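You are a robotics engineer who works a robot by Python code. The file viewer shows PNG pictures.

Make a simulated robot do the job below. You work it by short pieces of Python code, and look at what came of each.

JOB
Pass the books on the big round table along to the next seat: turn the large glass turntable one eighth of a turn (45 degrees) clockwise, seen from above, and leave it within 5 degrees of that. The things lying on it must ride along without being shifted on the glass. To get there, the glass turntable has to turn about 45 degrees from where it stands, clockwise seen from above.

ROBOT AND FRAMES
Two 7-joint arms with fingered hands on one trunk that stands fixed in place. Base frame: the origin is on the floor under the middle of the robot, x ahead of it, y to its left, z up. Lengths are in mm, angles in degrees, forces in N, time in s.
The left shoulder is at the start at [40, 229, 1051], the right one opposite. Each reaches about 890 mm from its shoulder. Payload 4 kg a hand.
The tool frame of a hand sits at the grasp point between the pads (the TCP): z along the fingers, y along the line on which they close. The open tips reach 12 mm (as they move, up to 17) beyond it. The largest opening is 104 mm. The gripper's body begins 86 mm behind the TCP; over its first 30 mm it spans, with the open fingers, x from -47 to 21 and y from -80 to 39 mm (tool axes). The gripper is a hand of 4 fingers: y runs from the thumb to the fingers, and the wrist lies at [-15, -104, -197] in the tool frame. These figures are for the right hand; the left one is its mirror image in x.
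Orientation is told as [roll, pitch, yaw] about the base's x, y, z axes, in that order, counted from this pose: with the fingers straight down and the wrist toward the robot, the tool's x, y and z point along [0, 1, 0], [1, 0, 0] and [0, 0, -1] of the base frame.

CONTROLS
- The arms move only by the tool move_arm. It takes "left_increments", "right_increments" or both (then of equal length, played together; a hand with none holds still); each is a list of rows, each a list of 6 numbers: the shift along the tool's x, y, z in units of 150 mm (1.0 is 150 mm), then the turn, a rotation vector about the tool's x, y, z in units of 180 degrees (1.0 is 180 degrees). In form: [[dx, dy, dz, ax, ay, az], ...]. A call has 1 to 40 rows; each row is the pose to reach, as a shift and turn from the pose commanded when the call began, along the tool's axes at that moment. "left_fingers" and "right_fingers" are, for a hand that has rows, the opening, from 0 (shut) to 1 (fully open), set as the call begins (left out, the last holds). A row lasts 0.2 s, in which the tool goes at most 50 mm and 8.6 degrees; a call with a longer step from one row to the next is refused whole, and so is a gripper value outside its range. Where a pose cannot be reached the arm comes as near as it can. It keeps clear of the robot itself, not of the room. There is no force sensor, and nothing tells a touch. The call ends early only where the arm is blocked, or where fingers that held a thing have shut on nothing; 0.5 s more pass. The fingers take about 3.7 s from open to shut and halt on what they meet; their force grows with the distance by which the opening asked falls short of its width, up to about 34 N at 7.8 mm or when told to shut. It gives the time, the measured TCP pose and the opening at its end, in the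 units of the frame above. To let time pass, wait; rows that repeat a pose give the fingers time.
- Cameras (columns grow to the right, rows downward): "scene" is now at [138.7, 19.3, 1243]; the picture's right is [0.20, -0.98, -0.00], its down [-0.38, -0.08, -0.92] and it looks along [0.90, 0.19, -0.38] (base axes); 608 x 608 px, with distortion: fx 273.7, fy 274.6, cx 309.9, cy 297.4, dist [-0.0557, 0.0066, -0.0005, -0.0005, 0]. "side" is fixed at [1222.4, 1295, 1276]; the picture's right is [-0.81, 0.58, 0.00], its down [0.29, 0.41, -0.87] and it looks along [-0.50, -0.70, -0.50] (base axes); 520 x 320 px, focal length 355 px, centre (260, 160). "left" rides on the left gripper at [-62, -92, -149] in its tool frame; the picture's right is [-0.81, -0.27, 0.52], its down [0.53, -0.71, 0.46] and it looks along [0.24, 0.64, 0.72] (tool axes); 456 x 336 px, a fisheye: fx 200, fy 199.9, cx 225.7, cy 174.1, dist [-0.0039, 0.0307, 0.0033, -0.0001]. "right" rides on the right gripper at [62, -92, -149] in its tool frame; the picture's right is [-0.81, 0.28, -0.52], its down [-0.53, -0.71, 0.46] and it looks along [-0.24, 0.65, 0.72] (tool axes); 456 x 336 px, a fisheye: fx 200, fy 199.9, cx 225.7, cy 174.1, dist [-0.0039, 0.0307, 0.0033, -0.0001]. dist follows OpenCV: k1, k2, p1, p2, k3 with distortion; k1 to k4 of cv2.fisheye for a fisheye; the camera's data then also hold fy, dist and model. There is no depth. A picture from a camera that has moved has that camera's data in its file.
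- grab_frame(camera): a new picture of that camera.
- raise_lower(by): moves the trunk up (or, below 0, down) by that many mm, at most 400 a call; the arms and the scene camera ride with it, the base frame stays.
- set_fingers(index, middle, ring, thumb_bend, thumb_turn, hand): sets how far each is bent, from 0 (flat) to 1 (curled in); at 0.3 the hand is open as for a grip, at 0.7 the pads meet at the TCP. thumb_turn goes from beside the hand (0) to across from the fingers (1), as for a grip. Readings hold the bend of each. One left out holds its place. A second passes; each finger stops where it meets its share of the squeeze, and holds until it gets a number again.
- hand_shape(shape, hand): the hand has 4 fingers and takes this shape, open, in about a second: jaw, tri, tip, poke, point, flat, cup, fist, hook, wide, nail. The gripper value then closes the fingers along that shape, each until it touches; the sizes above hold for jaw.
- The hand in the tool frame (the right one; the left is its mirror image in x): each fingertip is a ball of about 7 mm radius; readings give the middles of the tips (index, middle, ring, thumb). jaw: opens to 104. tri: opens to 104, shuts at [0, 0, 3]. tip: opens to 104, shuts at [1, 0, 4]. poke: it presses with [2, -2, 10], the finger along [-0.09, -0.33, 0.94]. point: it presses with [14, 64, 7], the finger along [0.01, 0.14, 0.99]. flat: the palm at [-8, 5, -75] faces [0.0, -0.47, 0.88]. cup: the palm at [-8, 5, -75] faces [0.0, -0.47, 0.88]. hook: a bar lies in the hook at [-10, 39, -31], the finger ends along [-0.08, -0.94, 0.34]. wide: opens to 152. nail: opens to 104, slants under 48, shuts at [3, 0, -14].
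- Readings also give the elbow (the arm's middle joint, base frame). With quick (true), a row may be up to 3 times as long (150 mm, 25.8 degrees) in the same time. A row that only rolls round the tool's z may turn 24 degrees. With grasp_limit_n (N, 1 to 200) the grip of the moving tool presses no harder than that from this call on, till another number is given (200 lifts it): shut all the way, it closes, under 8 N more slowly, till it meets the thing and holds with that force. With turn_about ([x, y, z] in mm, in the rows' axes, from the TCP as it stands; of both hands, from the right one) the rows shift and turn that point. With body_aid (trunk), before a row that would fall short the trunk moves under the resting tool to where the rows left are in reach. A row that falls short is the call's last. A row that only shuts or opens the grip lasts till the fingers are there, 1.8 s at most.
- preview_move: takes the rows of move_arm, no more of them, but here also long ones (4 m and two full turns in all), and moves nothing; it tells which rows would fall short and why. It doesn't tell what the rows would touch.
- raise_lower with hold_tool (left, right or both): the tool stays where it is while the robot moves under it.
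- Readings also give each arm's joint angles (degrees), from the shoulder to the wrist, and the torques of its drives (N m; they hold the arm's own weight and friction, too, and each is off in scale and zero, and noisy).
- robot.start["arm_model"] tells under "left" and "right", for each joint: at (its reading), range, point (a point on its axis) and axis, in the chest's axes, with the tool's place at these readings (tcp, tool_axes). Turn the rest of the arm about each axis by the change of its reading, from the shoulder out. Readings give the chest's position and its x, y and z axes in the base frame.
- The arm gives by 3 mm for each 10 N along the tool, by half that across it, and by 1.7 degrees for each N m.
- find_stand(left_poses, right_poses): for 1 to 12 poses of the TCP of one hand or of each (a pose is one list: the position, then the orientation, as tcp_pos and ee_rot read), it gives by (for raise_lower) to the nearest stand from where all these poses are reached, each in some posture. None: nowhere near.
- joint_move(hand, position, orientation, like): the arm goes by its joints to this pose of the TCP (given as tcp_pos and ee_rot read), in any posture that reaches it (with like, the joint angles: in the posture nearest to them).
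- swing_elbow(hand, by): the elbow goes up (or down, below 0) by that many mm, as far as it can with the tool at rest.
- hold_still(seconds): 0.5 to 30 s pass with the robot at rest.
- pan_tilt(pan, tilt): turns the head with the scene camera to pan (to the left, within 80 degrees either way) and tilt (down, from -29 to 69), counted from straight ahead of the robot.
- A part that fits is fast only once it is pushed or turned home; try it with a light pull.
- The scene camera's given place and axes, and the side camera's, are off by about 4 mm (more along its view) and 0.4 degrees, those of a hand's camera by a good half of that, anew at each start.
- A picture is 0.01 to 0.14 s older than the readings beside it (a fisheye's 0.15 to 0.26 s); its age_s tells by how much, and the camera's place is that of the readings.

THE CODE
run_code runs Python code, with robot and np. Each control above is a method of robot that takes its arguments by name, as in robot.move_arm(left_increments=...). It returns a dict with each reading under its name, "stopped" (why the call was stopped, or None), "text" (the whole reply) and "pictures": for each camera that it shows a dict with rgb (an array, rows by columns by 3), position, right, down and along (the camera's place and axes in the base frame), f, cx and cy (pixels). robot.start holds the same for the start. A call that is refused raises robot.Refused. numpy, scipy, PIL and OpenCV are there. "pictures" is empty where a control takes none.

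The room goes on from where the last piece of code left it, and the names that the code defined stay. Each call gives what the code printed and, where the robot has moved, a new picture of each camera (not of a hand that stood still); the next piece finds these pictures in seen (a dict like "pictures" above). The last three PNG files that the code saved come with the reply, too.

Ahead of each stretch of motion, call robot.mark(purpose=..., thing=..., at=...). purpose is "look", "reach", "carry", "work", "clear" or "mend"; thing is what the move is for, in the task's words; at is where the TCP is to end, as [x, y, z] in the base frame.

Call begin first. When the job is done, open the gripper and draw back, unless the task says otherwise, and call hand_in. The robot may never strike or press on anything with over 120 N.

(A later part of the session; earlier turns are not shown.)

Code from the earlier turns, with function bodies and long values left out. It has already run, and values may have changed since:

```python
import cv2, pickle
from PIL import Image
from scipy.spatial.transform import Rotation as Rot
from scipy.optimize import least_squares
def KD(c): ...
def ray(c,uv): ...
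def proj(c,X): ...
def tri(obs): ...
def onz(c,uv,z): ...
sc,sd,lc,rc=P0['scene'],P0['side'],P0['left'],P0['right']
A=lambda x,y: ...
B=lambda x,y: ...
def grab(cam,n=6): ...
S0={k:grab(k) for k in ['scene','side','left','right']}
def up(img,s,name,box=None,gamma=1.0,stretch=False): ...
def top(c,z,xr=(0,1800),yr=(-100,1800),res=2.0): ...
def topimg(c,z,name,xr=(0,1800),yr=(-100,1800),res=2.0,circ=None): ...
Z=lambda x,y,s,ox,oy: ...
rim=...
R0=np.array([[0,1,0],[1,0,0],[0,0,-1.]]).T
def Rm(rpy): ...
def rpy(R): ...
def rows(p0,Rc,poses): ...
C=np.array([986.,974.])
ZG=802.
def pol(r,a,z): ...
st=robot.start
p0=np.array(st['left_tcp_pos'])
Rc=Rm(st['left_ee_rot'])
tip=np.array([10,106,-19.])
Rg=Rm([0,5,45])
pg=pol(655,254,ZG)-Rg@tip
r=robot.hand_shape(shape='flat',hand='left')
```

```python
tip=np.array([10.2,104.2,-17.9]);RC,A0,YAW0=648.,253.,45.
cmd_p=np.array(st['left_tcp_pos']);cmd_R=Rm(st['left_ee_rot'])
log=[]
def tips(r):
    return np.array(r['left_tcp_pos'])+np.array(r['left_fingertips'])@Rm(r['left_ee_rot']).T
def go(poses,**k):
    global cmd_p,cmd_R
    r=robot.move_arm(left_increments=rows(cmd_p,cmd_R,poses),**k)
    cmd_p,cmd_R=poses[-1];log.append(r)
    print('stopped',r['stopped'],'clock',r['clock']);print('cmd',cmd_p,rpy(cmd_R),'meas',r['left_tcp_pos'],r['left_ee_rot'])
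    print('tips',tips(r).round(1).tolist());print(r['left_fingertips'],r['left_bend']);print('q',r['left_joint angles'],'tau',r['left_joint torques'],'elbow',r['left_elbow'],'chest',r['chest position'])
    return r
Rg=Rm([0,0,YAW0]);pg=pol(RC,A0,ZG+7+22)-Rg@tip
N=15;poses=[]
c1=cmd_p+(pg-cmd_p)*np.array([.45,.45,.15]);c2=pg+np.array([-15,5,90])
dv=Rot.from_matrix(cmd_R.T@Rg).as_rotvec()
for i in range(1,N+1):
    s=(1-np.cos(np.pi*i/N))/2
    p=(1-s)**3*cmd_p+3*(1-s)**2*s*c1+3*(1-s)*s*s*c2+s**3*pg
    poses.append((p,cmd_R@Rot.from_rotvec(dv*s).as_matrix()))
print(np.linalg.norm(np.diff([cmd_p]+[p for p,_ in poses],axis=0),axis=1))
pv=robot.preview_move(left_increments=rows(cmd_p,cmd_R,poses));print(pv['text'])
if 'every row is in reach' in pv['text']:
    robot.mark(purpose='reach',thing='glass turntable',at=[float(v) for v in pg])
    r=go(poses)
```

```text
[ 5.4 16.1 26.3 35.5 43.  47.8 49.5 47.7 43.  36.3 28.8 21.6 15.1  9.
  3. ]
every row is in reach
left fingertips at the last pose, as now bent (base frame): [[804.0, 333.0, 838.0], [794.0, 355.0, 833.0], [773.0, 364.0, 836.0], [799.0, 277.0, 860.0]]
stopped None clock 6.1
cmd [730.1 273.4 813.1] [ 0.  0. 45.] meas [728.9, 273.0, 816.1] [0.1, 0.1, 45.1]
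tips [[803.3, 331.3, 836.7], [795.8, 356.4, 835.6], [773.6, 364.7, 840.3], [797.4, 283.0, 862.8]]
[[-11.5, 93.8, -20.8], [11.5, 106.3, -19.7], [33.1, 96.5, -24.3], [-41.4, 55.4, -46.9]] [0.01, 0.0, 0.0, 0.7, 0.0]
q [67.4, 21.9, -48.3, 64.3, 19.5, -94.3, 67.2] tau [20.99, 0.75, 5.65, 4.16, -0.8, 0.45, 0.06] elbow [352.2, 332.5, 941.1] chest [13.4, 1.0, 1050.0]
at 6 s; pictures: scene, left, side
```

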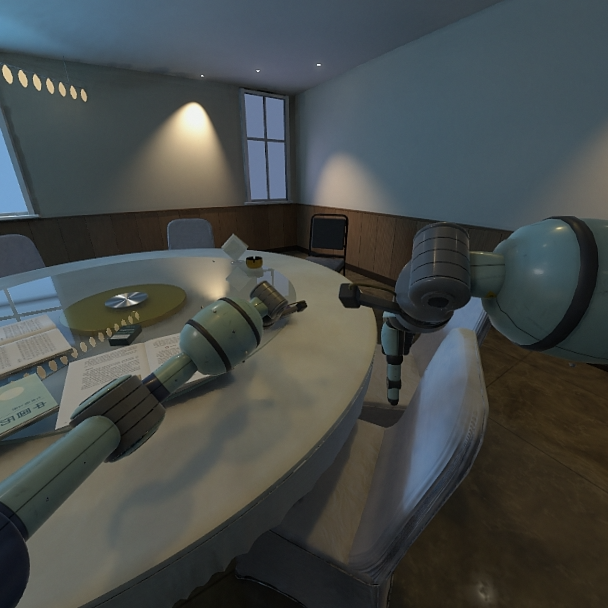

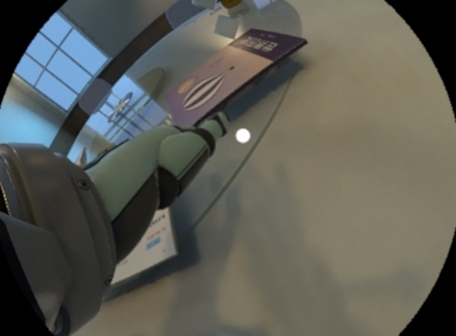

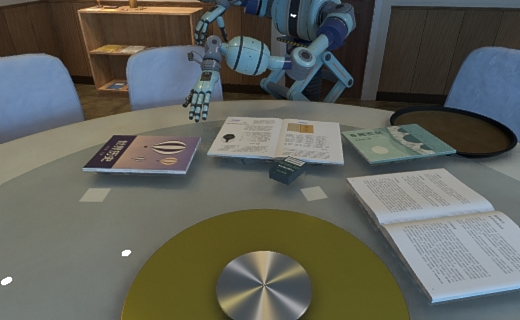

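```python
robot.mark(purpose='look',thing='books on the glass turntable',at=[float(v) for v in cmd_p])
r=robot.pan_tilt(pan=48,tilt=27);print(r['text'])
S1={k:grab(k) for k in ['scene','side','left']}
up(S1['scene']['rgb'],2.5,'a.png',(0,150,608,560),0.75)
up(S1['left']['rgb'],4,'b.png',(80,0,340,320),0.75)
up(S1['side']['rgb'],7,'c.png',(330,90,520,190),0.75)
```

```text
clock: 7.6
left_tcp_pos: [728.8, 273.1, 816.0]
left_ee_rot: [0.1, 0.1, 45.1]
left_opening: 0.0
left_shape: flat
left_bend: [0.01, 0.0, 0.0, 0.7, 0.0]
left_fingertips: [[-11.8, 94.7, -22.8], [11.5, 106.3, -19.7], [33.1, 96.5, -24.3], [-41.4, 55.4, -46.9]]
left_joint angles: [67.4, 21.9, -48.3, 64.3, 19.5, -94.3, 67.2]
left_joint torques: [21.69, 0.59, 5.77, 4.04, -0.82, 0.53, 0.08]
left_elbow: [352.2, 332.5, 941.1]
right_tcp_pos: [510.8, -36.4, 972.0]
right_ee_rot: [-0.1, 0.0, -0.1]
right_opening: 103.8
right_shape: jaw
right_bend: [0.3, 0.3, 0.3, 0.3, 0.97]
right_fingertips: [[5.7, 58.1, 2.3], [-11.7, 59.1, 3.5], [-28.3, 58.5, 0.4], [-0.3, -59.6, 1.9]]
right_joint angles: [105.0, 27.8, -84.9, 114.1, -110.7, 92.9, -95.2]
right_joint torques: [17.64, 1.13, 8.1, -4.36, -0.42, -0.04, -0.1]
right_elbow: [347.9, -363.6, 1136.4]
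trunk travel left (down, up): [-256.0, 251.0]
chest position: [13.4, 1.0, 1050.0]
chest axes: [[0.9999, 0.0, -0.0138], [0.0, 1.0, 0.0], [0.0138, 0.0, 0.9999]]
head pan, tilt: [48.1, 26.9]
at 8 s; pictures: scene, side, a.png, b.png, c.png
```

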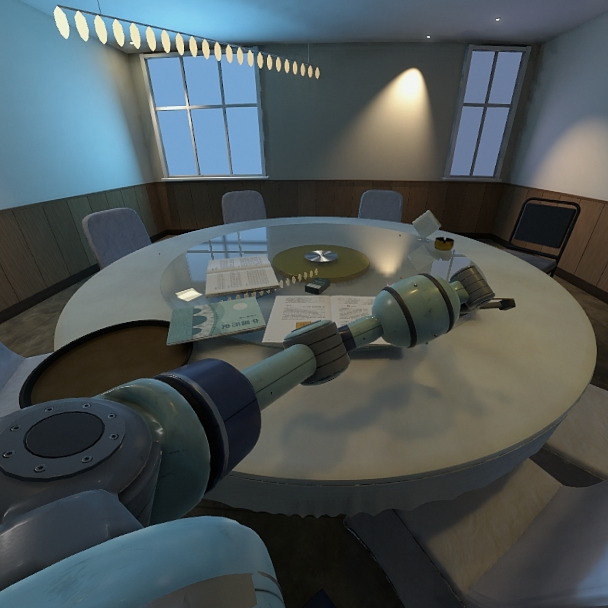

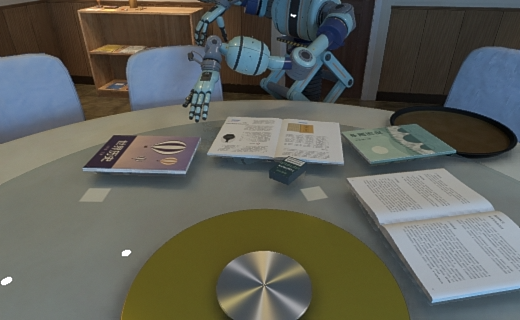

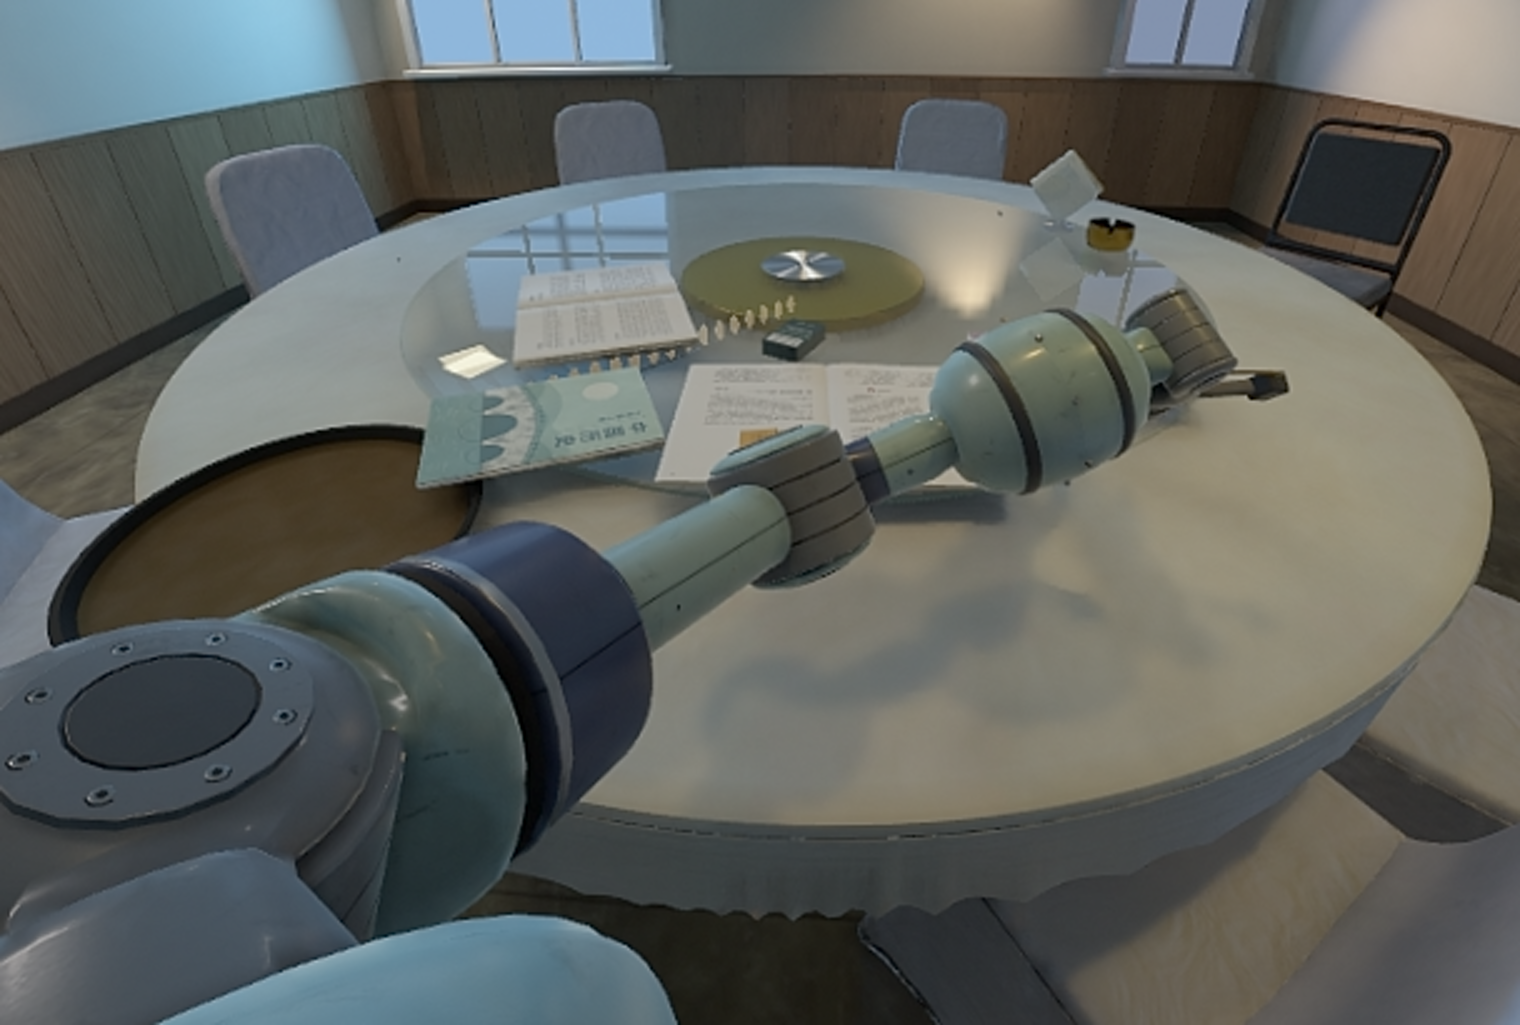

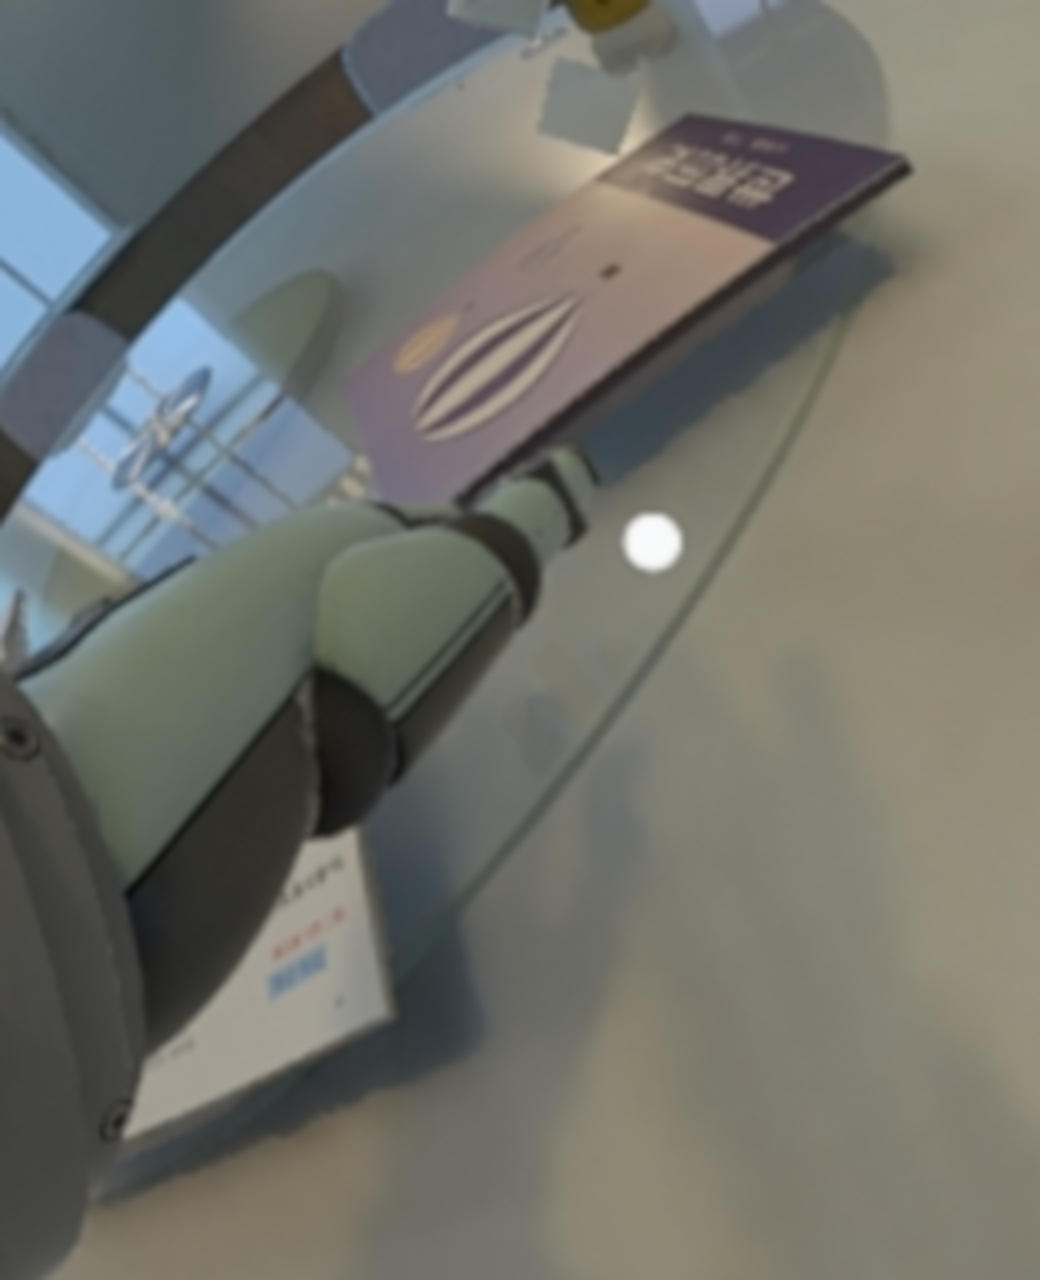

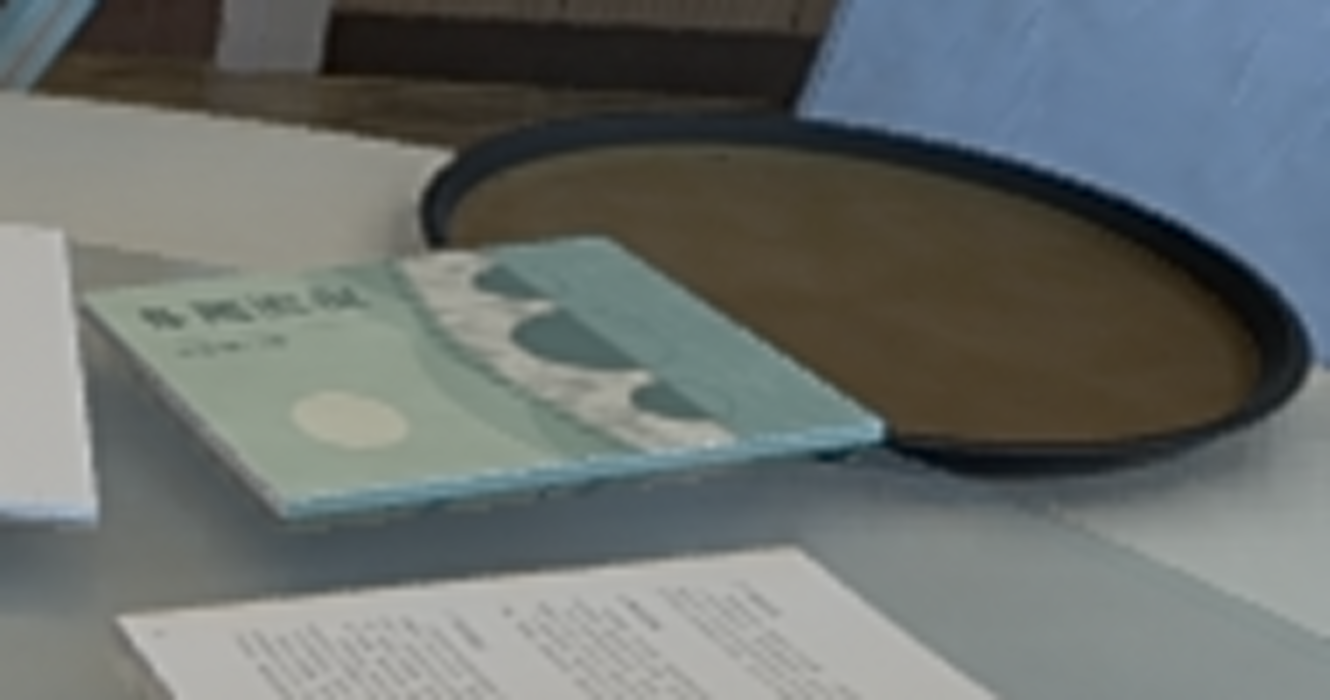

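```python
A1=lambda x,y:Z(x,y,2.5,0,150);L1=lambda x,y:Z(x,y,4,80,0);D1=lambda x,y:Z(x,y,7,330,90);L0=lambda x,y:Z(x,y,3,0,0);Rr=lambda x,y:Z(x,y,7,0,0);A8=lambda x,y:Z(x,y,8,160,270)
tr_s=[A1(*p) for p in [(350,424),(250,445),(150,495),(70,570),(48,630),(420,428)]]
tr_d=[D1(*p) for p in [(419,207),(500,132),(660,110),(900,130),(1100,192),(1250,280),(1312,355)]]
def f(x):
    return np.concatenate([np.linalg.norm(onz(c,np.array(u),x[2])[:,:2]-x[:2],axis=1)-x[3] for c,u in [(S1['scene'],tr_s),(S1['side'],tr_d)]])
s=least_squares(f,[120,800,780,180]);print('tray',s.x,s.fun)
for n,o in {'green out':[(S1['scene'],A1(416,484)),(sd,D1(603,236))],'green l':[(S1['scene'],A1(432,397)),(sd,D1(884,421))],'green in':[(S1['scene'],A1(640,367)),(sd,D1(284,502))],'green r':[(S1['scene'],A1(664,436)),(sd,D1(82,294))],
'hub':[(S1['scene'],A1(803,263)),(sd,B(661,712))],
'purple b':[(S1['left'],L1(904,153)),(lc,L0(728,208)),(rc,Rr(1198,342)),(sc,A8(1088,318)),(sd,B(283,338))],
'purple dot':[(S1['left'],L1(611,271)),(lc,L0(653,279)),(rc,Rr(930,245)),(sc,A8(781,340)),(sd,B(364,367))],
'open R':[(S1['left'],L1(388,1015)),(lc,L0(802,391)),(rc,Rr(489,590)),(sc,A8(597,778)),(sd,B(570,292))],
'open R2':[(S1['left'],L1(388,1015)),(lc,L0(802,391))]}.items(): print(n,*tri(o))
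for z in (798,802,806):
    X=onz(S1['left'],np.array([L1(*p) for p in [(400,968),(550,792),(700,580),(800,405),(888,110)]]),z);print(z,np.linalg.norm(X[:,:2]-C,axis=1))
# kinematic model: elbow forecast along the arc
M=robot.start['arm_model']['left']
def fk(q,r):
    Rr_=np.eye(3);t=np.zeros(3);pts=[];axs=[]
    for i in range(7):
        p=np.array(M['point'][i]);a=np.array(M['axis'][i]);pts.append(Rr_@p+t);axs.append(Rr_@a)
        Ri=Rot.from_rotvec(a*np.radians(q[i]-M['at'][i])).as_matrix();t=Rr_@(p-Ri@p)+t;Rr_=Rr_@Ri
    Ch=np.array(r['chest axes']).T;c0=np.array(r['chest position'])
    return Ch@(Rr_@M['tcp']+t)+c0,Ch@Rr_@np.array(M['tool_axes']).T,np.array(pts)@Ch.T+c0,np.array(axs)@Ch.T
r=log[-1];q=np.array(r['left_joint angles']);p,R,pts,axs=fk(q,r);print(p,rpy(R),pts)
off=p-np.array(r['left_tcp_pos'])
for d in np.arange(0,46,1):
    Rt=Rm([0,0,YAW0-d]);pt=pol(RC,A0-d,ZG)-Rt@tip+off
    for it in range(8):
        p,R,pts,axs=fk(q,r);J=np.vstack([np.cross(axs,p-pts).T/300,axs.T]);e=np.r_[(pt-p)/300,Rot.from_matrix(Rt@R.T).as_rotvec()]
        q=q+np.degrees(np.linalg.pinv(J)@e)
    if d%9==0: print(d,q,pts[3])
```

```text
tray [ 96.1 793.6 789.1 191.6] [  2.7  13.3  10.4   6.8   8.5  -7.    0.4   1.3  -0.4   0.  -11.5 -16.4
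  -8.2]
green out [207.1 736.3 811.2] [array([1.2, 0.7]), array([ 1. , -0.6])]
green l [279.2 908.4 813.6] [array([1.1, 0.8]), array([ 1.4, -0.8])]
green in [521.7 810.3 809.9] [array([0.3, 0.1]), array([ 0.4, -0.1])]
green r [449.6 642.  810.6] [array([0.7, 0.2]), array([ 0.7, -0.1])]
hub [984.4 972.5 810.2] [array([-0.1,  0. ]), array([-0.3, -0. ])]
purple b [1024.1  258.5  810.5] [array([-0.9, -0.4]), array([-0.5, -0.4]), array([-0. ,  0.1]), array([0.2, 1.1]), array([-0.2, -0.3])]
purple dot [973.3 388.4 810.9] [array([-1.7, -0.8]), array([ 0.2, -0.2]), array([-0.4, -0.2]), array([0.3, 1. ]), array([-0.8, -0.1])]
open R [667.9 328.2 804.7] [array([-2.6, -1.3]), array([0.4, 0.3]), array([-0.9, -0.7]), array([1.3, 0.9]), array([-0.5,  0.1])]
open R2 [668.8 327.1 803.5] [array([-1. , -1.5]), array([0.7, 0.2])]
798 [709.7 709.4 708.4 706.9 703.9]
802 [713.1 712.9 711.9 710.1 705.1]
806 [716.5 716.4 715.3 713.3 706.5]
[716.4 274.7 825.5] [-0.4 -0.5 45.1] [[  39.3  158.9 1050.3]
 [  39.3  229.9 1050.3]
 [ 127.8  268.5 1013.5]
 [ 349.9  337.4  942.9]
 [ 450.8  310.1  956.9]
 [ 629.6  211.  1021.6]
 [ 653.6  234.5  978. ]]
0 [ 65.3  21.3 -48.9  62.1  19.  -91.2  67.8] [346.8 333.9 931.1]
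9 [ 51.5  41.6 -43.6  96.8  27.1 -96.8  66.4] [265.6 442.7 898.4]
18 [ 36.2  63.9 -35.  116.7  39.2 -87.   64.1] [158.  531.6 930.1]
27 [ 17.9  99.5 -35.3 124.1  52.2 -50.   66.5] [  50.7  572.5 1095.7]
36 [ 11.6 122.1 -53.3 117.8  65.2  -9.4  50.3] [  24.6  534.6 1213.2]
45 [-13.9 130.5 -61.9  98.9  58.4  32.7  56.3] [ 102.2  509.2 1244.4]
at 8 s; pictures: none, as the robot has not moved
```

```python
pg=cmd_p+np.array([0,0,-32.])
robot.mark(purpose='reach',thing='glass turntable',at=[float(v) for v in pg])
r=go([(cmd_p+np.array([0,0,-d]),cmd_R) for d in (4,11,18,23,27,30,32)])
c=grab('side');up(c['rgb'],8,'a.png',(140,50,260,160),0.8)
```

```text
stopped None clock 9.5
cmd [730.1 273.4 781.1] [ 0.  0. 45.] meas [726.8, 273.1, 784.4] [0.1, -0.4, 45.2]
tips [[801.0, 331.0, 805.8], [794.2, 356.7, 805.8], [771.2, 364.7, 809.4], [795.0, 282.9, 831.6]]
[[-11.8, 93.5, -20.8], [11.1, 107.0, -20.6], [33.1, 96.5, -24.3], [-41.4, 55.4, -46.9]] [0.01, 0.0, 0.0, 0.7, 0.0]
q [64.7, 21.6, -48.7, 63.3, 17.9, -91.2, 68.6] tau [19.52, 1.5, 4.9, 3.76, -0.59, 0.37, 0.1] elbow [342.9, 336.2, 926.7] chest [12.9, 0.8, 1050.0]
at 9 s; pictures: scene, left, side, a.png
```

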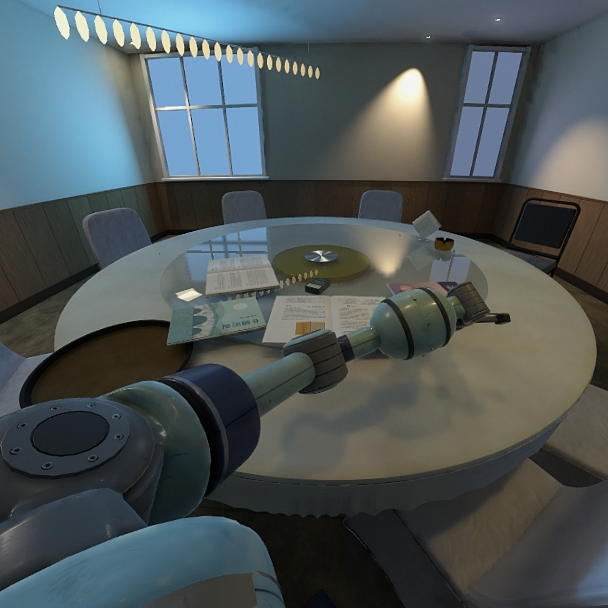

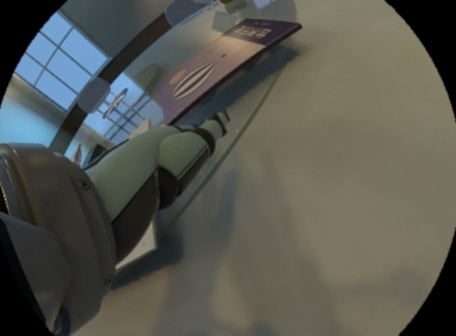

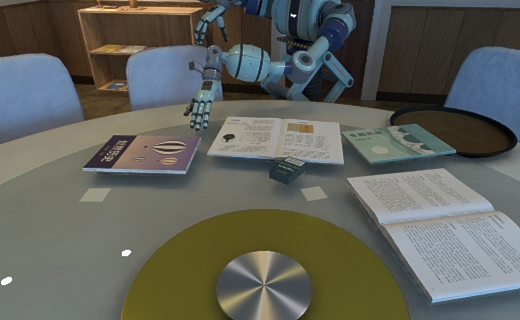

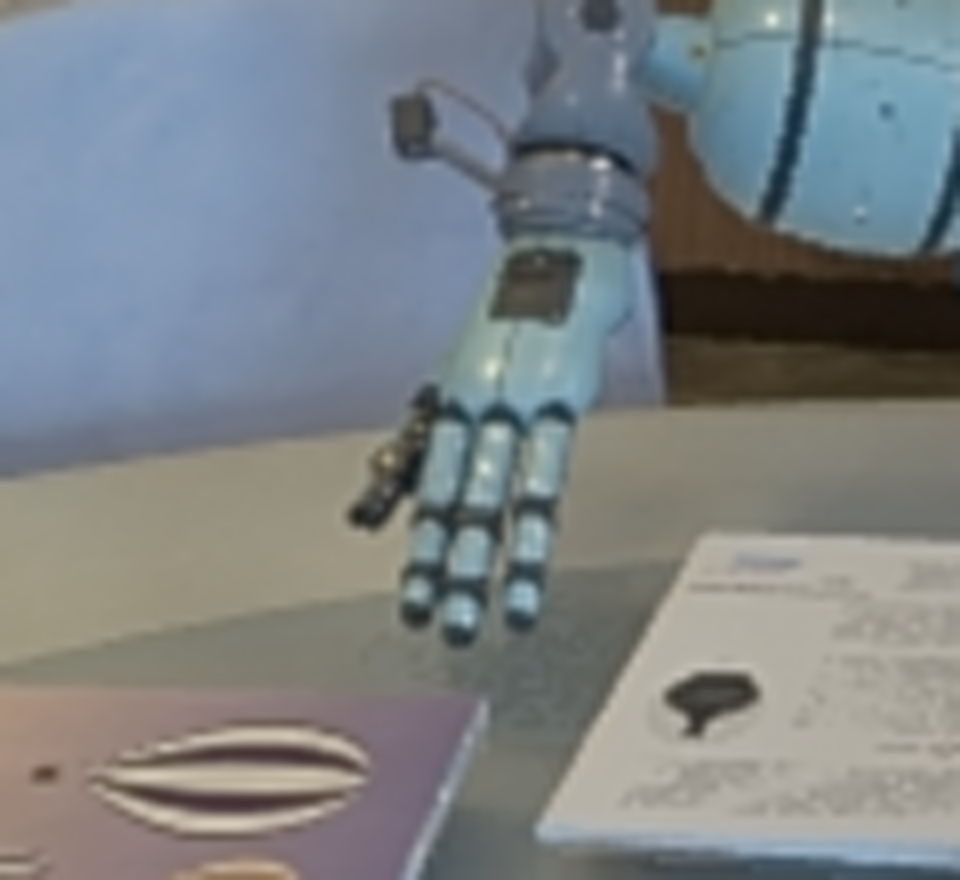

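```python
pg=cmd_p+np.array([0,0,-6.])
robot.mark(purpose='work',thing='glass turntable',at=[float(v) for v in pg])
r=go([(cmd_p+np.array([0,0,-d]),cmd_R) for d in (2,4.5,6)])
def force(r,tau0):
    p,R,pts,axs=fk(np.array(r['left_joint angles']),r);J=np.cross(axs,p+R@tip-pts)/1000
    dt=np.array(tau0)-np.array(r['left_joint torques']);w=1/np.array([.6,.6,.3,.3,.1,.1,.05])
    return np.linalg.lstsq(J*w[:,None],dt*w,rcond=None)[0]
tau0=[21.0,0.8,5.6,4.05,-0.8,0.5,0.07]
print(force(log[-2],tau0),force(r,tau0))
```

```text
stopped None clock 10.6
cmd [730.1 273.4 775.1] [ 0.  0. 45.] meas [728.7, 272.3, 781.1] [0.0, -1.2, 45.3]
tips [[803.5, 331.4, 806.4], [796.0, 356.2, 805.0], [772.7, 363.8, 807.4], [796.4, 281.9, 829.1]]
[[-11.6, 95.1, -23.3], [11.2, 107.5, -21.7], [33.1, 96.5, -24.3], [-41.4, 55.4, -46.9]] [0.0, 0.0, 0.0, 0.7, 0.0]
q [64.2, 21.6, -49.0, 63.7, 17.2, -90.8, 69.2] tau [17.47, 1.08, 4.44, 2.54, 0.03, 0.21, 0.08] elbow [345.3, 335.6, 926.2] chest [13.3, 0.0, 1049.9]
[-0.1 -0.4  1.6] [-1.  -0.7  5.2]
at 11 s; pictures: scene, left, side
```

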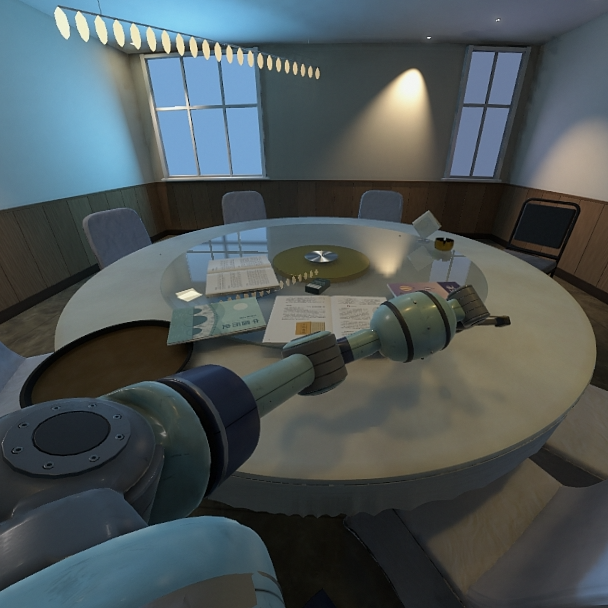

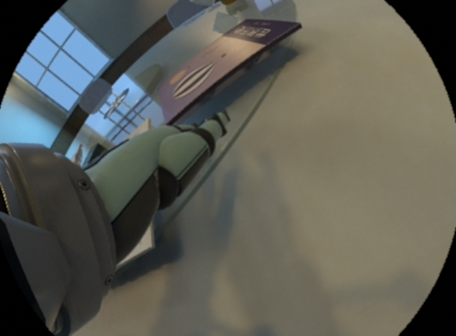

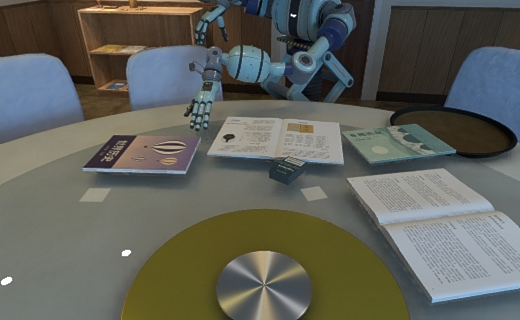

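```python
C=np.array([985.,972.])
base_p=cmd_p.copy();base_R=cmd_R.copy()
def arc(d,dz):
    Rz=Rot.from_euler('z',-d,degrees=True).as_matrix();c3=np.r_[C,0]
    return (c3+Rz@(base_p-c3)+np.array([0,0,dz]),Rz@base_R)
quads={'purple':[B(502,344),B(283,338),B(207,422),B(466,428)],'open':[B(570,292),B(848,307),B(859,407),B(518,386)],'green':[D1(603,236),D1(884,421),D1(284,502),D1(82,294)]}
quads={k:onz(sd,np.array(v),810) for k,v in quads.items()}
quads['open2']=onz(S1['scene'],np.array([A1(523,277),A1(664,259),A1(699,338),A1(513,361)]),815)
def samp(c,X):
    u=proj(c,X).astype(np.float32);h,w=c['rgb'].shape[:2];ok=(u[:,0]>0)&(u[:,0]<w-1)&(u[:,1]>0)&(u[:,1]<h-1)
    return cv2.remap(cv2.GaussianBlur(c['rgb'].astype(np.float32),(0,0),0.8),u[:,:1],u[:,1:],cv2.INTER_LINEAR)[:,0],ok
def patch(Q):
    a,b=[v.reshape(-1,1) for v in np.meshgrid(np.linspace(-.06,1.06,70),np.linspace(-.06,1.06,70))]
    return (1-a)*(1-b)*Q[0]+a*(1-b)*Q[1]+a*b*Q[2]+(1-a)*b*Q[3]
def angle(c0,c1,rng,names=('purple','open','green')):
    c3=np.r_[C,0]
    for k in names:
        X=patch(quads[k]);v0,ok0=samp(c0,X);best=(-1,0)
        for d in rng:
            v1,ok=samp(c1,c3+Rot.from_euler('z',-d,degrees=True).apply(X-c3));ok=ok&ok0
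            if ok.mean()>.4: best=max(best,(np.corrcoef(v0[ok].ravel(),v1[ok].ravel())[0,1],d))
        print(k,'cw %.1f corr %.2f'%(best[1],best[0]))
full=[arc(d,-8) for d in np.linspace(0,47,25)]
pv=robot.preview_move(left_increments=rows(cmd_p,cmd_R,full));print(pv['text'])
if 'every row is in reach' in pv['text']:
    robot.mark(purpose='work',thing='glass turntable',at=[float(v) for v in arc(45,-8)[0]])
    r=go([arc(d,z) for d,z in [(0,-3),(0,-6),(0.1,-8),(0.4,-8),(0.9,-8),(1.5,-8),(2.1,-8),(2.6,-8),(2.9,-8),(3,-8)]])
    print(force(r,tau0));angle(S1['side'],grab('side',3),np.arange(-2,8,.1))
```

```text
every row is in reach
left fingertips at the last pose, as now bent (base frame): [[393.0, 667.0, 790.0], [407.0, 689.0, 789.0], [396.0, 712.0, 791.0], [353.0, 639.0, 814.0]]
stopped None clock 13.1
cmd [693.9 287.7 767.1] [ 0.  0. 42.] meas [692.3, 287.8, 774.3] [-0.2, -2.2, 41.9]
tips [[772.4, 344.0, 806.2], [766.6, 369.3, 804.8], [743.0, 378.8, 803.7], [759.7, 292.9, 823.4]]
[[-11.8, 98.3, -28.1], [11.0, 110.8, -26.3], [33.8, 99.6, -25.7], [-41.4, 55.4, -46.9]] [0.0, 0.0, 0.0, 0.7, 0.0]
q [58.2, 28.6, -47.5, 77.8, 18.1, -93.2, 69.0] tau [13.15, 3.25, 4.54, 0.84, 0.44, -0.47, 0.21] elbow [319.5, 372.6, 902.2] chest [13.1, -0.3, 1049.9]
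[-1.2 -3.4  9.4]
purple cw 2.6 corr 0.99
open cw 2.6 corr 0.99
green cw 2.6 corr 0.98
at 13 s; pictures: scene, left, side
```

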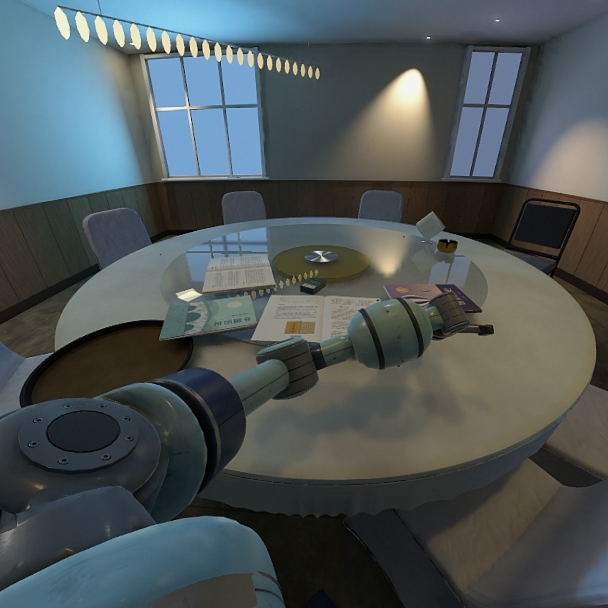

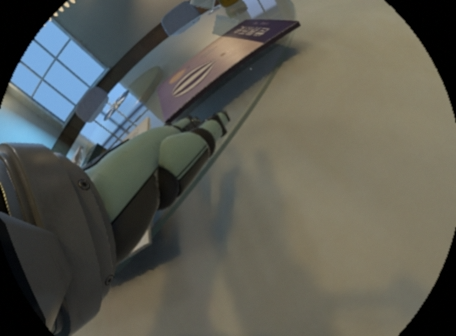

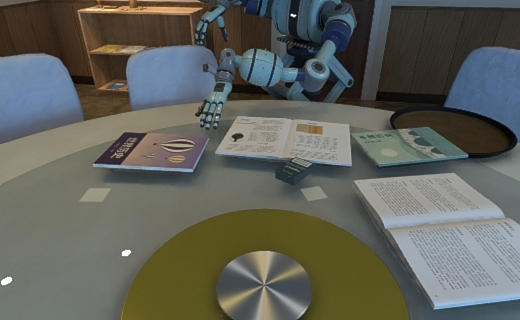

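```python
def forecast(r,pc,Rcmd,ds):
    q=np.array(r['left_joint angles']);p,R,pts,axs=fk(q,r);off=p-pc;Ro=Rcmd.T@R
    for d in ds:
        pt,Rt=arc(d,-8);pt=pt+off;Rt=Rt@Ro
        for it in range(8):
            p,R,pts,axs=fk(q,r);J=np.vstack([np.cross(axs,p-pts).T/300,axs.T]);e=np.r_[(pt-p)/300,Rot.from_matrix(Rt@R.T).as_rotvec()]
            q=q+np.degrees(np.linalg.pinv(J)@e)
        if d%3==0: print(d,q,pts[3],'R',round(np.linalg.norm(pts[3][:2]-C)))
forecast(log[-2],base_p,base_R,np.arange(0,3.1,.5));print()
forecast(log[-1],cmd_p,cmd_R,np.arange(3,45.1,.5))
# table edge and height
te_s=[A1(*p) for p in [(900,825),(1200,780),(1400,668),(1490,500),(1380,320),(1100,195),(800,168),(400,225),(200,345),(136,470)]]
te_d=[B(*p) for p in [(10,357),(210,302),(330,276),(560,252),(700,251),(950,263)]]
def f(x): return np.concatenate([np.linalg.norm(onz(c,np.array(u),x[0])[:,:2]-C,axis=1)-x[1] for c,u in [(S1['scene'],te_s),(S1['side'],te_d)]])
s=least_squares(f,[760,1000],loss='soft_l1');print('table',s.x,s.fun)
```

```text
0.0 [ 63.6  21.5 -49.2  63.3  17.  -90.   69.5] [342.8 333.9 922.3] R 905
3.0 [ 58.7  28.6 -47.8  77.1  19.2 -93.4  69.2] [317.5 374.1 905.2] R 896

3.0 [ 58.2  28.6 -47.5  77.8  18.1 -93.2  69. ] [316.2 373.9 903.3] R 897
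6.0 [ 53.7  35.2 -45.8  88.9  20.8 -94.7  68.4] [288.8 409.4 893.8] R 895
9.0 [ 49.3  41.8 -43.8  98.2  23.8 -94.7  67.8] [258.9 442.5 890.7] R 899
12.0 [ 44.6  48.6 -41.4 106.1  27.3 -93.   67.2] [226.  474.  894.2] R 908
15.0 [ 39.6  56.1 -38.5 112.6  31.2 -89.6  66.7] [189.9 504.1 905.8] R 923
18.0 [ 33.7  64.6 -35.5 117.8  35.6 -83.8  66.5] [150.8 532.2 928.3] R 943
21.0 [ 27.   74.7 -32.8 121.7  40.1 -75.   67. ] [110.5 556.5 967. ] R 968
24.0 [ 20.1  87.1 -32.5 124.1  44.  -62.1  69.3] [  74.7  571.8 1028.1] R 994
27.0 [ 17.1  99.8 -37.8 124.9  45.4 -46.9  72.2] [  50.2  571.2 1096.4] R 1017
30.0 [ 17.5 108.8 -45.6 124.2  45.1 -33.2  72.4] [  32.1  561.6 1143.5] R 1038
33.0 [ 17.6 115.  -52.4 121.9  45.3 -21.   70. ] [  19.2  550.9 1174.2] R 1054
36.0 [ 15.2 119.7 -57.1 118.2  46.2  -8.9  66.6] [  16.   540.5 1198.1] R 1061
39.0 [ 10.5 123.  -60.3 113.   46.    3.4  64.9] [  23.5  531.9 1215.9] R 1057
42.0 [  6.2 124.3 -63.2 106.6  43.8  14.7  65. ] [  34.   528.4 1222.7] R 1049
45.0 [  2.9 123.7 -65.8  98.8  40.8  24.9  65.8] [  42.9  530.5 1219. ] R 1040
table [ 776.9 1012.2] [ -0.    4.6  -0.   -2.    4.2 102.6  73.7  98.2  30.3  14.7 -34.6 -47.9
 -48.1 -64.9 -69.5 -14.8]
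at 13 s; pictures: none, as the robot has not moved
```

```python
def prof(a,b,N,k):
    t=np.arange(N)+.5;v=np.minimum(1,np.minimum(t,N-t)/k);v=(1-np.cos(np.pi*v))/2*.5+v*.5
    return a+(b-a)*np.cumsum(v)/v.sum()
r=go([arc(d,-8) for d in prof(3,22,22,6)])
c=grab('side',3);angle(S1['side'],c,np.arange(12,28,.1))
t=tips(r);print(252.94-np.degrees(np.arctan2(t[1,1]-C[1],t[1,0]-C[0]))%360)
```

```text
stopped None clock 17.8
cmd [486.9 419.8 767.1] [ 0.  0. 23.] meas [488.2, 420.2, 778.3] [0.0, -3.3, 23.2]
tips [[579.8, 446.8, 809.4], [580.0, 472.0, 804.7], [563.2, 487.2, 807.2], [552.9, 402.9, 828.3]]
[[-11.6, 96.3, -25.6], [11.5, 106.1, -20.3], [32.0, 96.8, -23.4], [-41.4, 55.4, -46.9]] [0.01, 0.0, 0.01, 0.7, 0.0]
q [24.7, 78.1, -32.8, 123.0, 39.4, -71.6, 68.5] tau [1.68, 7.78, 1.03, 0.9, 2.08, -0.34, 0.0] elbow [102.0, 563.6, 983.3] chest [12.8, -0.3, 1050.1]
purple cw 21.8 corr 0.97
open cw 21.8 corr 0.93
green cw 21.9 corr 0.84
21.952753869492597
at 18 s; pictures: scene, left, side
```

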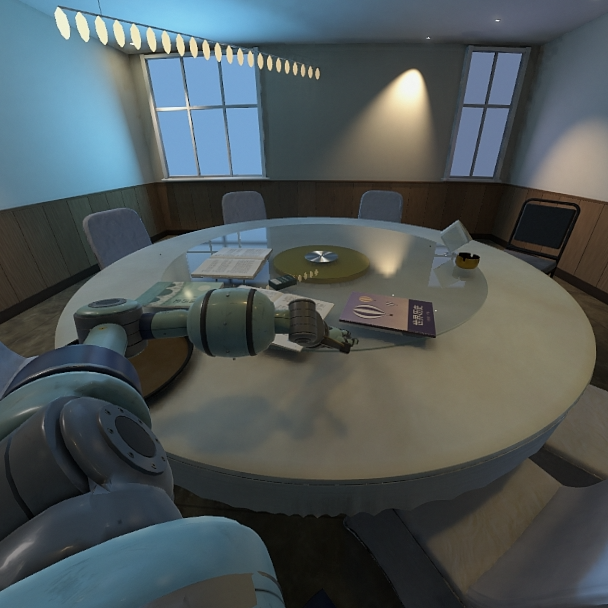

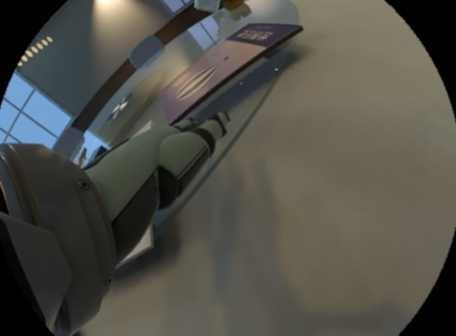

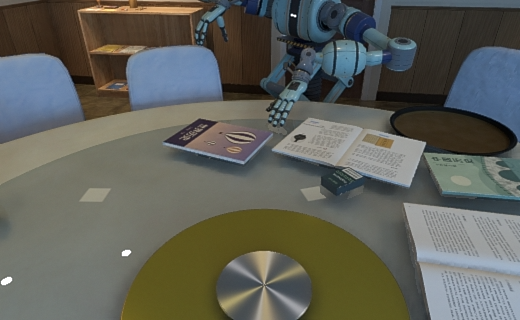

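```python
poses=[arc(d,-8) for d in prof(22,45.2,28,7)]
pv=robot.preview_move(left_increments=rows(cmd_p,cmd_R,poses));print(pv['text'])
if 'every row is in reach' in pv['text']:
    r=go(poses)
    c=grab('side',3);angle(S1['side'],c,np.arange(35,55,.1),('purple','open'))
    t=tips(r);print(252.94-np.degrees(np.arctan2(t[1,1]-C[1],t[1,0]-C[0]))%360)
```

```text
every row is in reach
left fingertips at the last pose, as now bent (base frame): [[404.0, 648.0, 792.0], [414.0, 672.0, 787.0], [405.0, 692.0, 791.0], [364.0, 620.0, 814.0]]
stopped stopped in row 19 (left hand): the arm was blocked; the commanded pose is now the measured one clock 22.9
cmd [309.7 660.6 767.1] [ 0.   0.  -0.2] meas [373.5, 534.3, 760.1] [-5.4, -9.7, 12.7]
tips [[466.3, 542.1, 803.8], [473.3, 566.8, 803.2], [460.2, 587.8, 804.8], [427.3, 509.2, 818.9]]
[[-15.3, 98.3, -26.2], [7.4, 110.3, -25.7], [30.4, 102.5, -30.8], [-40.9, 56.2, -46.4]] [0.0, 0.0, 0.0, 0.32, 0.02]
q [47.1, 112.4, -83.2, 121.5, 23.4, -15.2, 81.5] tau [-24.8, 2.05, -12.01, 6.51, 3.21, -0.54, -0.95] elbow [-34.8, 559.9, 1124.4] chest [15.5, -3.1, 1051.9]
purple cw 35.0 corr 0.92
open cw 35.0 corr 0.92
34.56605456493472
at 24 s; pictures: scene, left, side
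```

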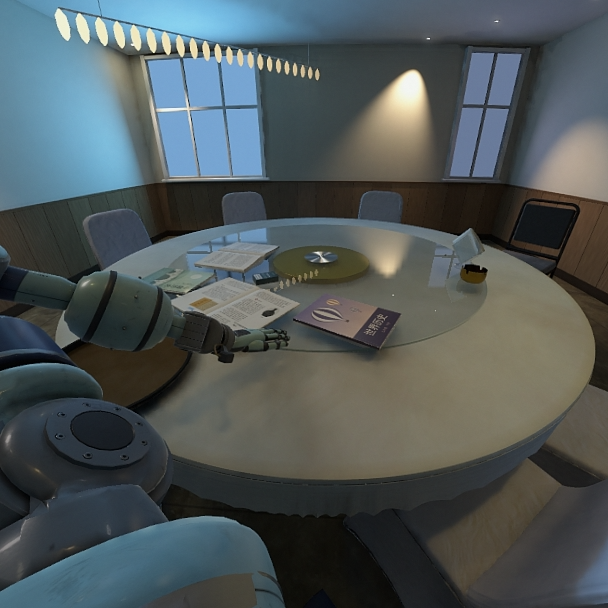

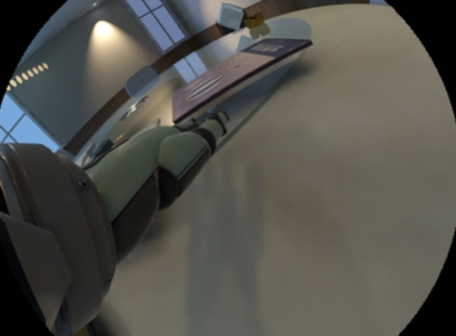

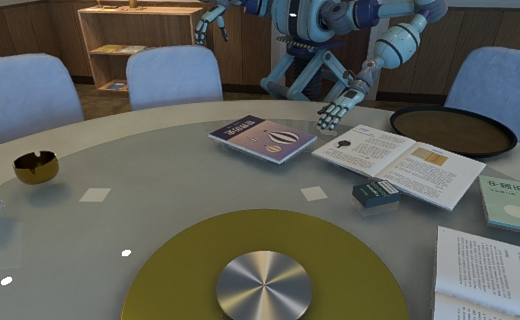

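```python
print(log[-1]['text'])
g=robot.grab_frame(camera='side');print(g['text'])
S2={k:grab(k,3) for k in ['scene','side','left','right']}
angle(S1['side'],S2['side'],np.arange(25,45,.1),('purple','open'))
up(S2['side']['rgb'],6,'a.png',(260,0,480,180),0.75)
up(S2['scene']['rgb'],4,'b.png',(0,220,330,480),0.75)
up(S2['left']['rgb'],3,'c.png',None,0.7)
r=log[-1];p,R,pts,axs=fk(np.array(r['left_joint angles']),r);print(p,rpy(R));print(pts);print(axs.round(2).tolist())
print((np.cross(axs,p+R@tip-pts)).round(0))
```

```text
clock: 22.9
left_tcp_pos: [373.5, 534.3, 760.1]
left_ee_rot: [-5.4, -9.7, 12.7]
left_opening: 0.0
left_shape: flat
left_bend: [0.0, 0.0, 0.0, 0.32, 0.02]
left_fingertips: [[-15.3, 98.3, -26.2], [7.4, 110.3, -25.7], [30.4, 102.5, -30.8], [-40.9, 56.2, -46.4]]
left_joint angles: [47.1, 112.4, -83.2, 121.5, 23.4, -15.2, 81.5]
left_joint torques: [-24.8, 2.05, -12.01, 6.51, 3.21, -0.54, -0.95]
left_elbow: [-34.8, 559.9, 1124.4]
right_tcp_pos: [509.9, -39.3, 969.9]
right_ee_rot: [0.1, 0.0, -0.1]
right_opening: 103.8
right_shape: jaw
right_bend: [0.3, 0.3, 0.3, 0.3, 0.97]
right_fingertips: [[5.7, 58.1, 2.3], [-11.7, 59.1, 3.5], [-28.3, 58.5, 0.4], [-0.3, -59.6, 1.9]]
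right_joint angles: [104.8, 27.9, -85.1, 114.2, -110.9, 92.7, -95.2]
right_joint torques: [17.84, 1.08, 8.15, -4.2, -0.32, 0.01, -0.13]
right_elbow: [347.9, -363.6, 1136.4]
left joints allow a turn about the tool's z of: [360.0, -140.0]
trunk travel left (down, up): [-257.0, 250.0]
chest position: [15.5, -3.1, 1051.9]
chest axes: [[0.9999, -0.0001, -0.0138], [0.0002, 1.0, 0.0028], [0.0138, -0.0028, 0.9999]]
head pan, tilt: [48.1, 26.9]
stopped in row 19 (left hand): the arm was blocked; the commanded pose is now the measured one
taken
purple cw 35.1 corr 0.93
open cw 35.3 corr 0.92
[363.9 533.4 764.9] [ -5.5 -10.5  12.8]
[[  41.4  154.8 1052.7]
 [  41.5  225.8 1052.9]
 [  12.7  321.3 1080. ]
 [ -31.7  555.6 1126.9]
 [  52.6  569.6 1065.1]
 [ 221.6  535.6  937.4]
 [ 262.   540.5  900.5]]
[[-0.0, -1.0, -0.0], [0.68, -0.0, 0.73], [0.28, -0.92, -0.26], [-0.6, 0.05, -0.8], [-0.79, 0.16, 0.6], [-0.61, -0.35, -0.71], [-0.74, -0.09, 0.67]]
[[ 253.   -1.  417.]
 [-249.  477.  233.]
 [ 323.  -39.  480.]
 [  -6. -587.  -30.]
 [ -40.   33.  -62.]
 [  70. -252.   63.]
 [  -9.   58.   -2.]]
at 24 s; pictures: a.png, b.png, c.png
```

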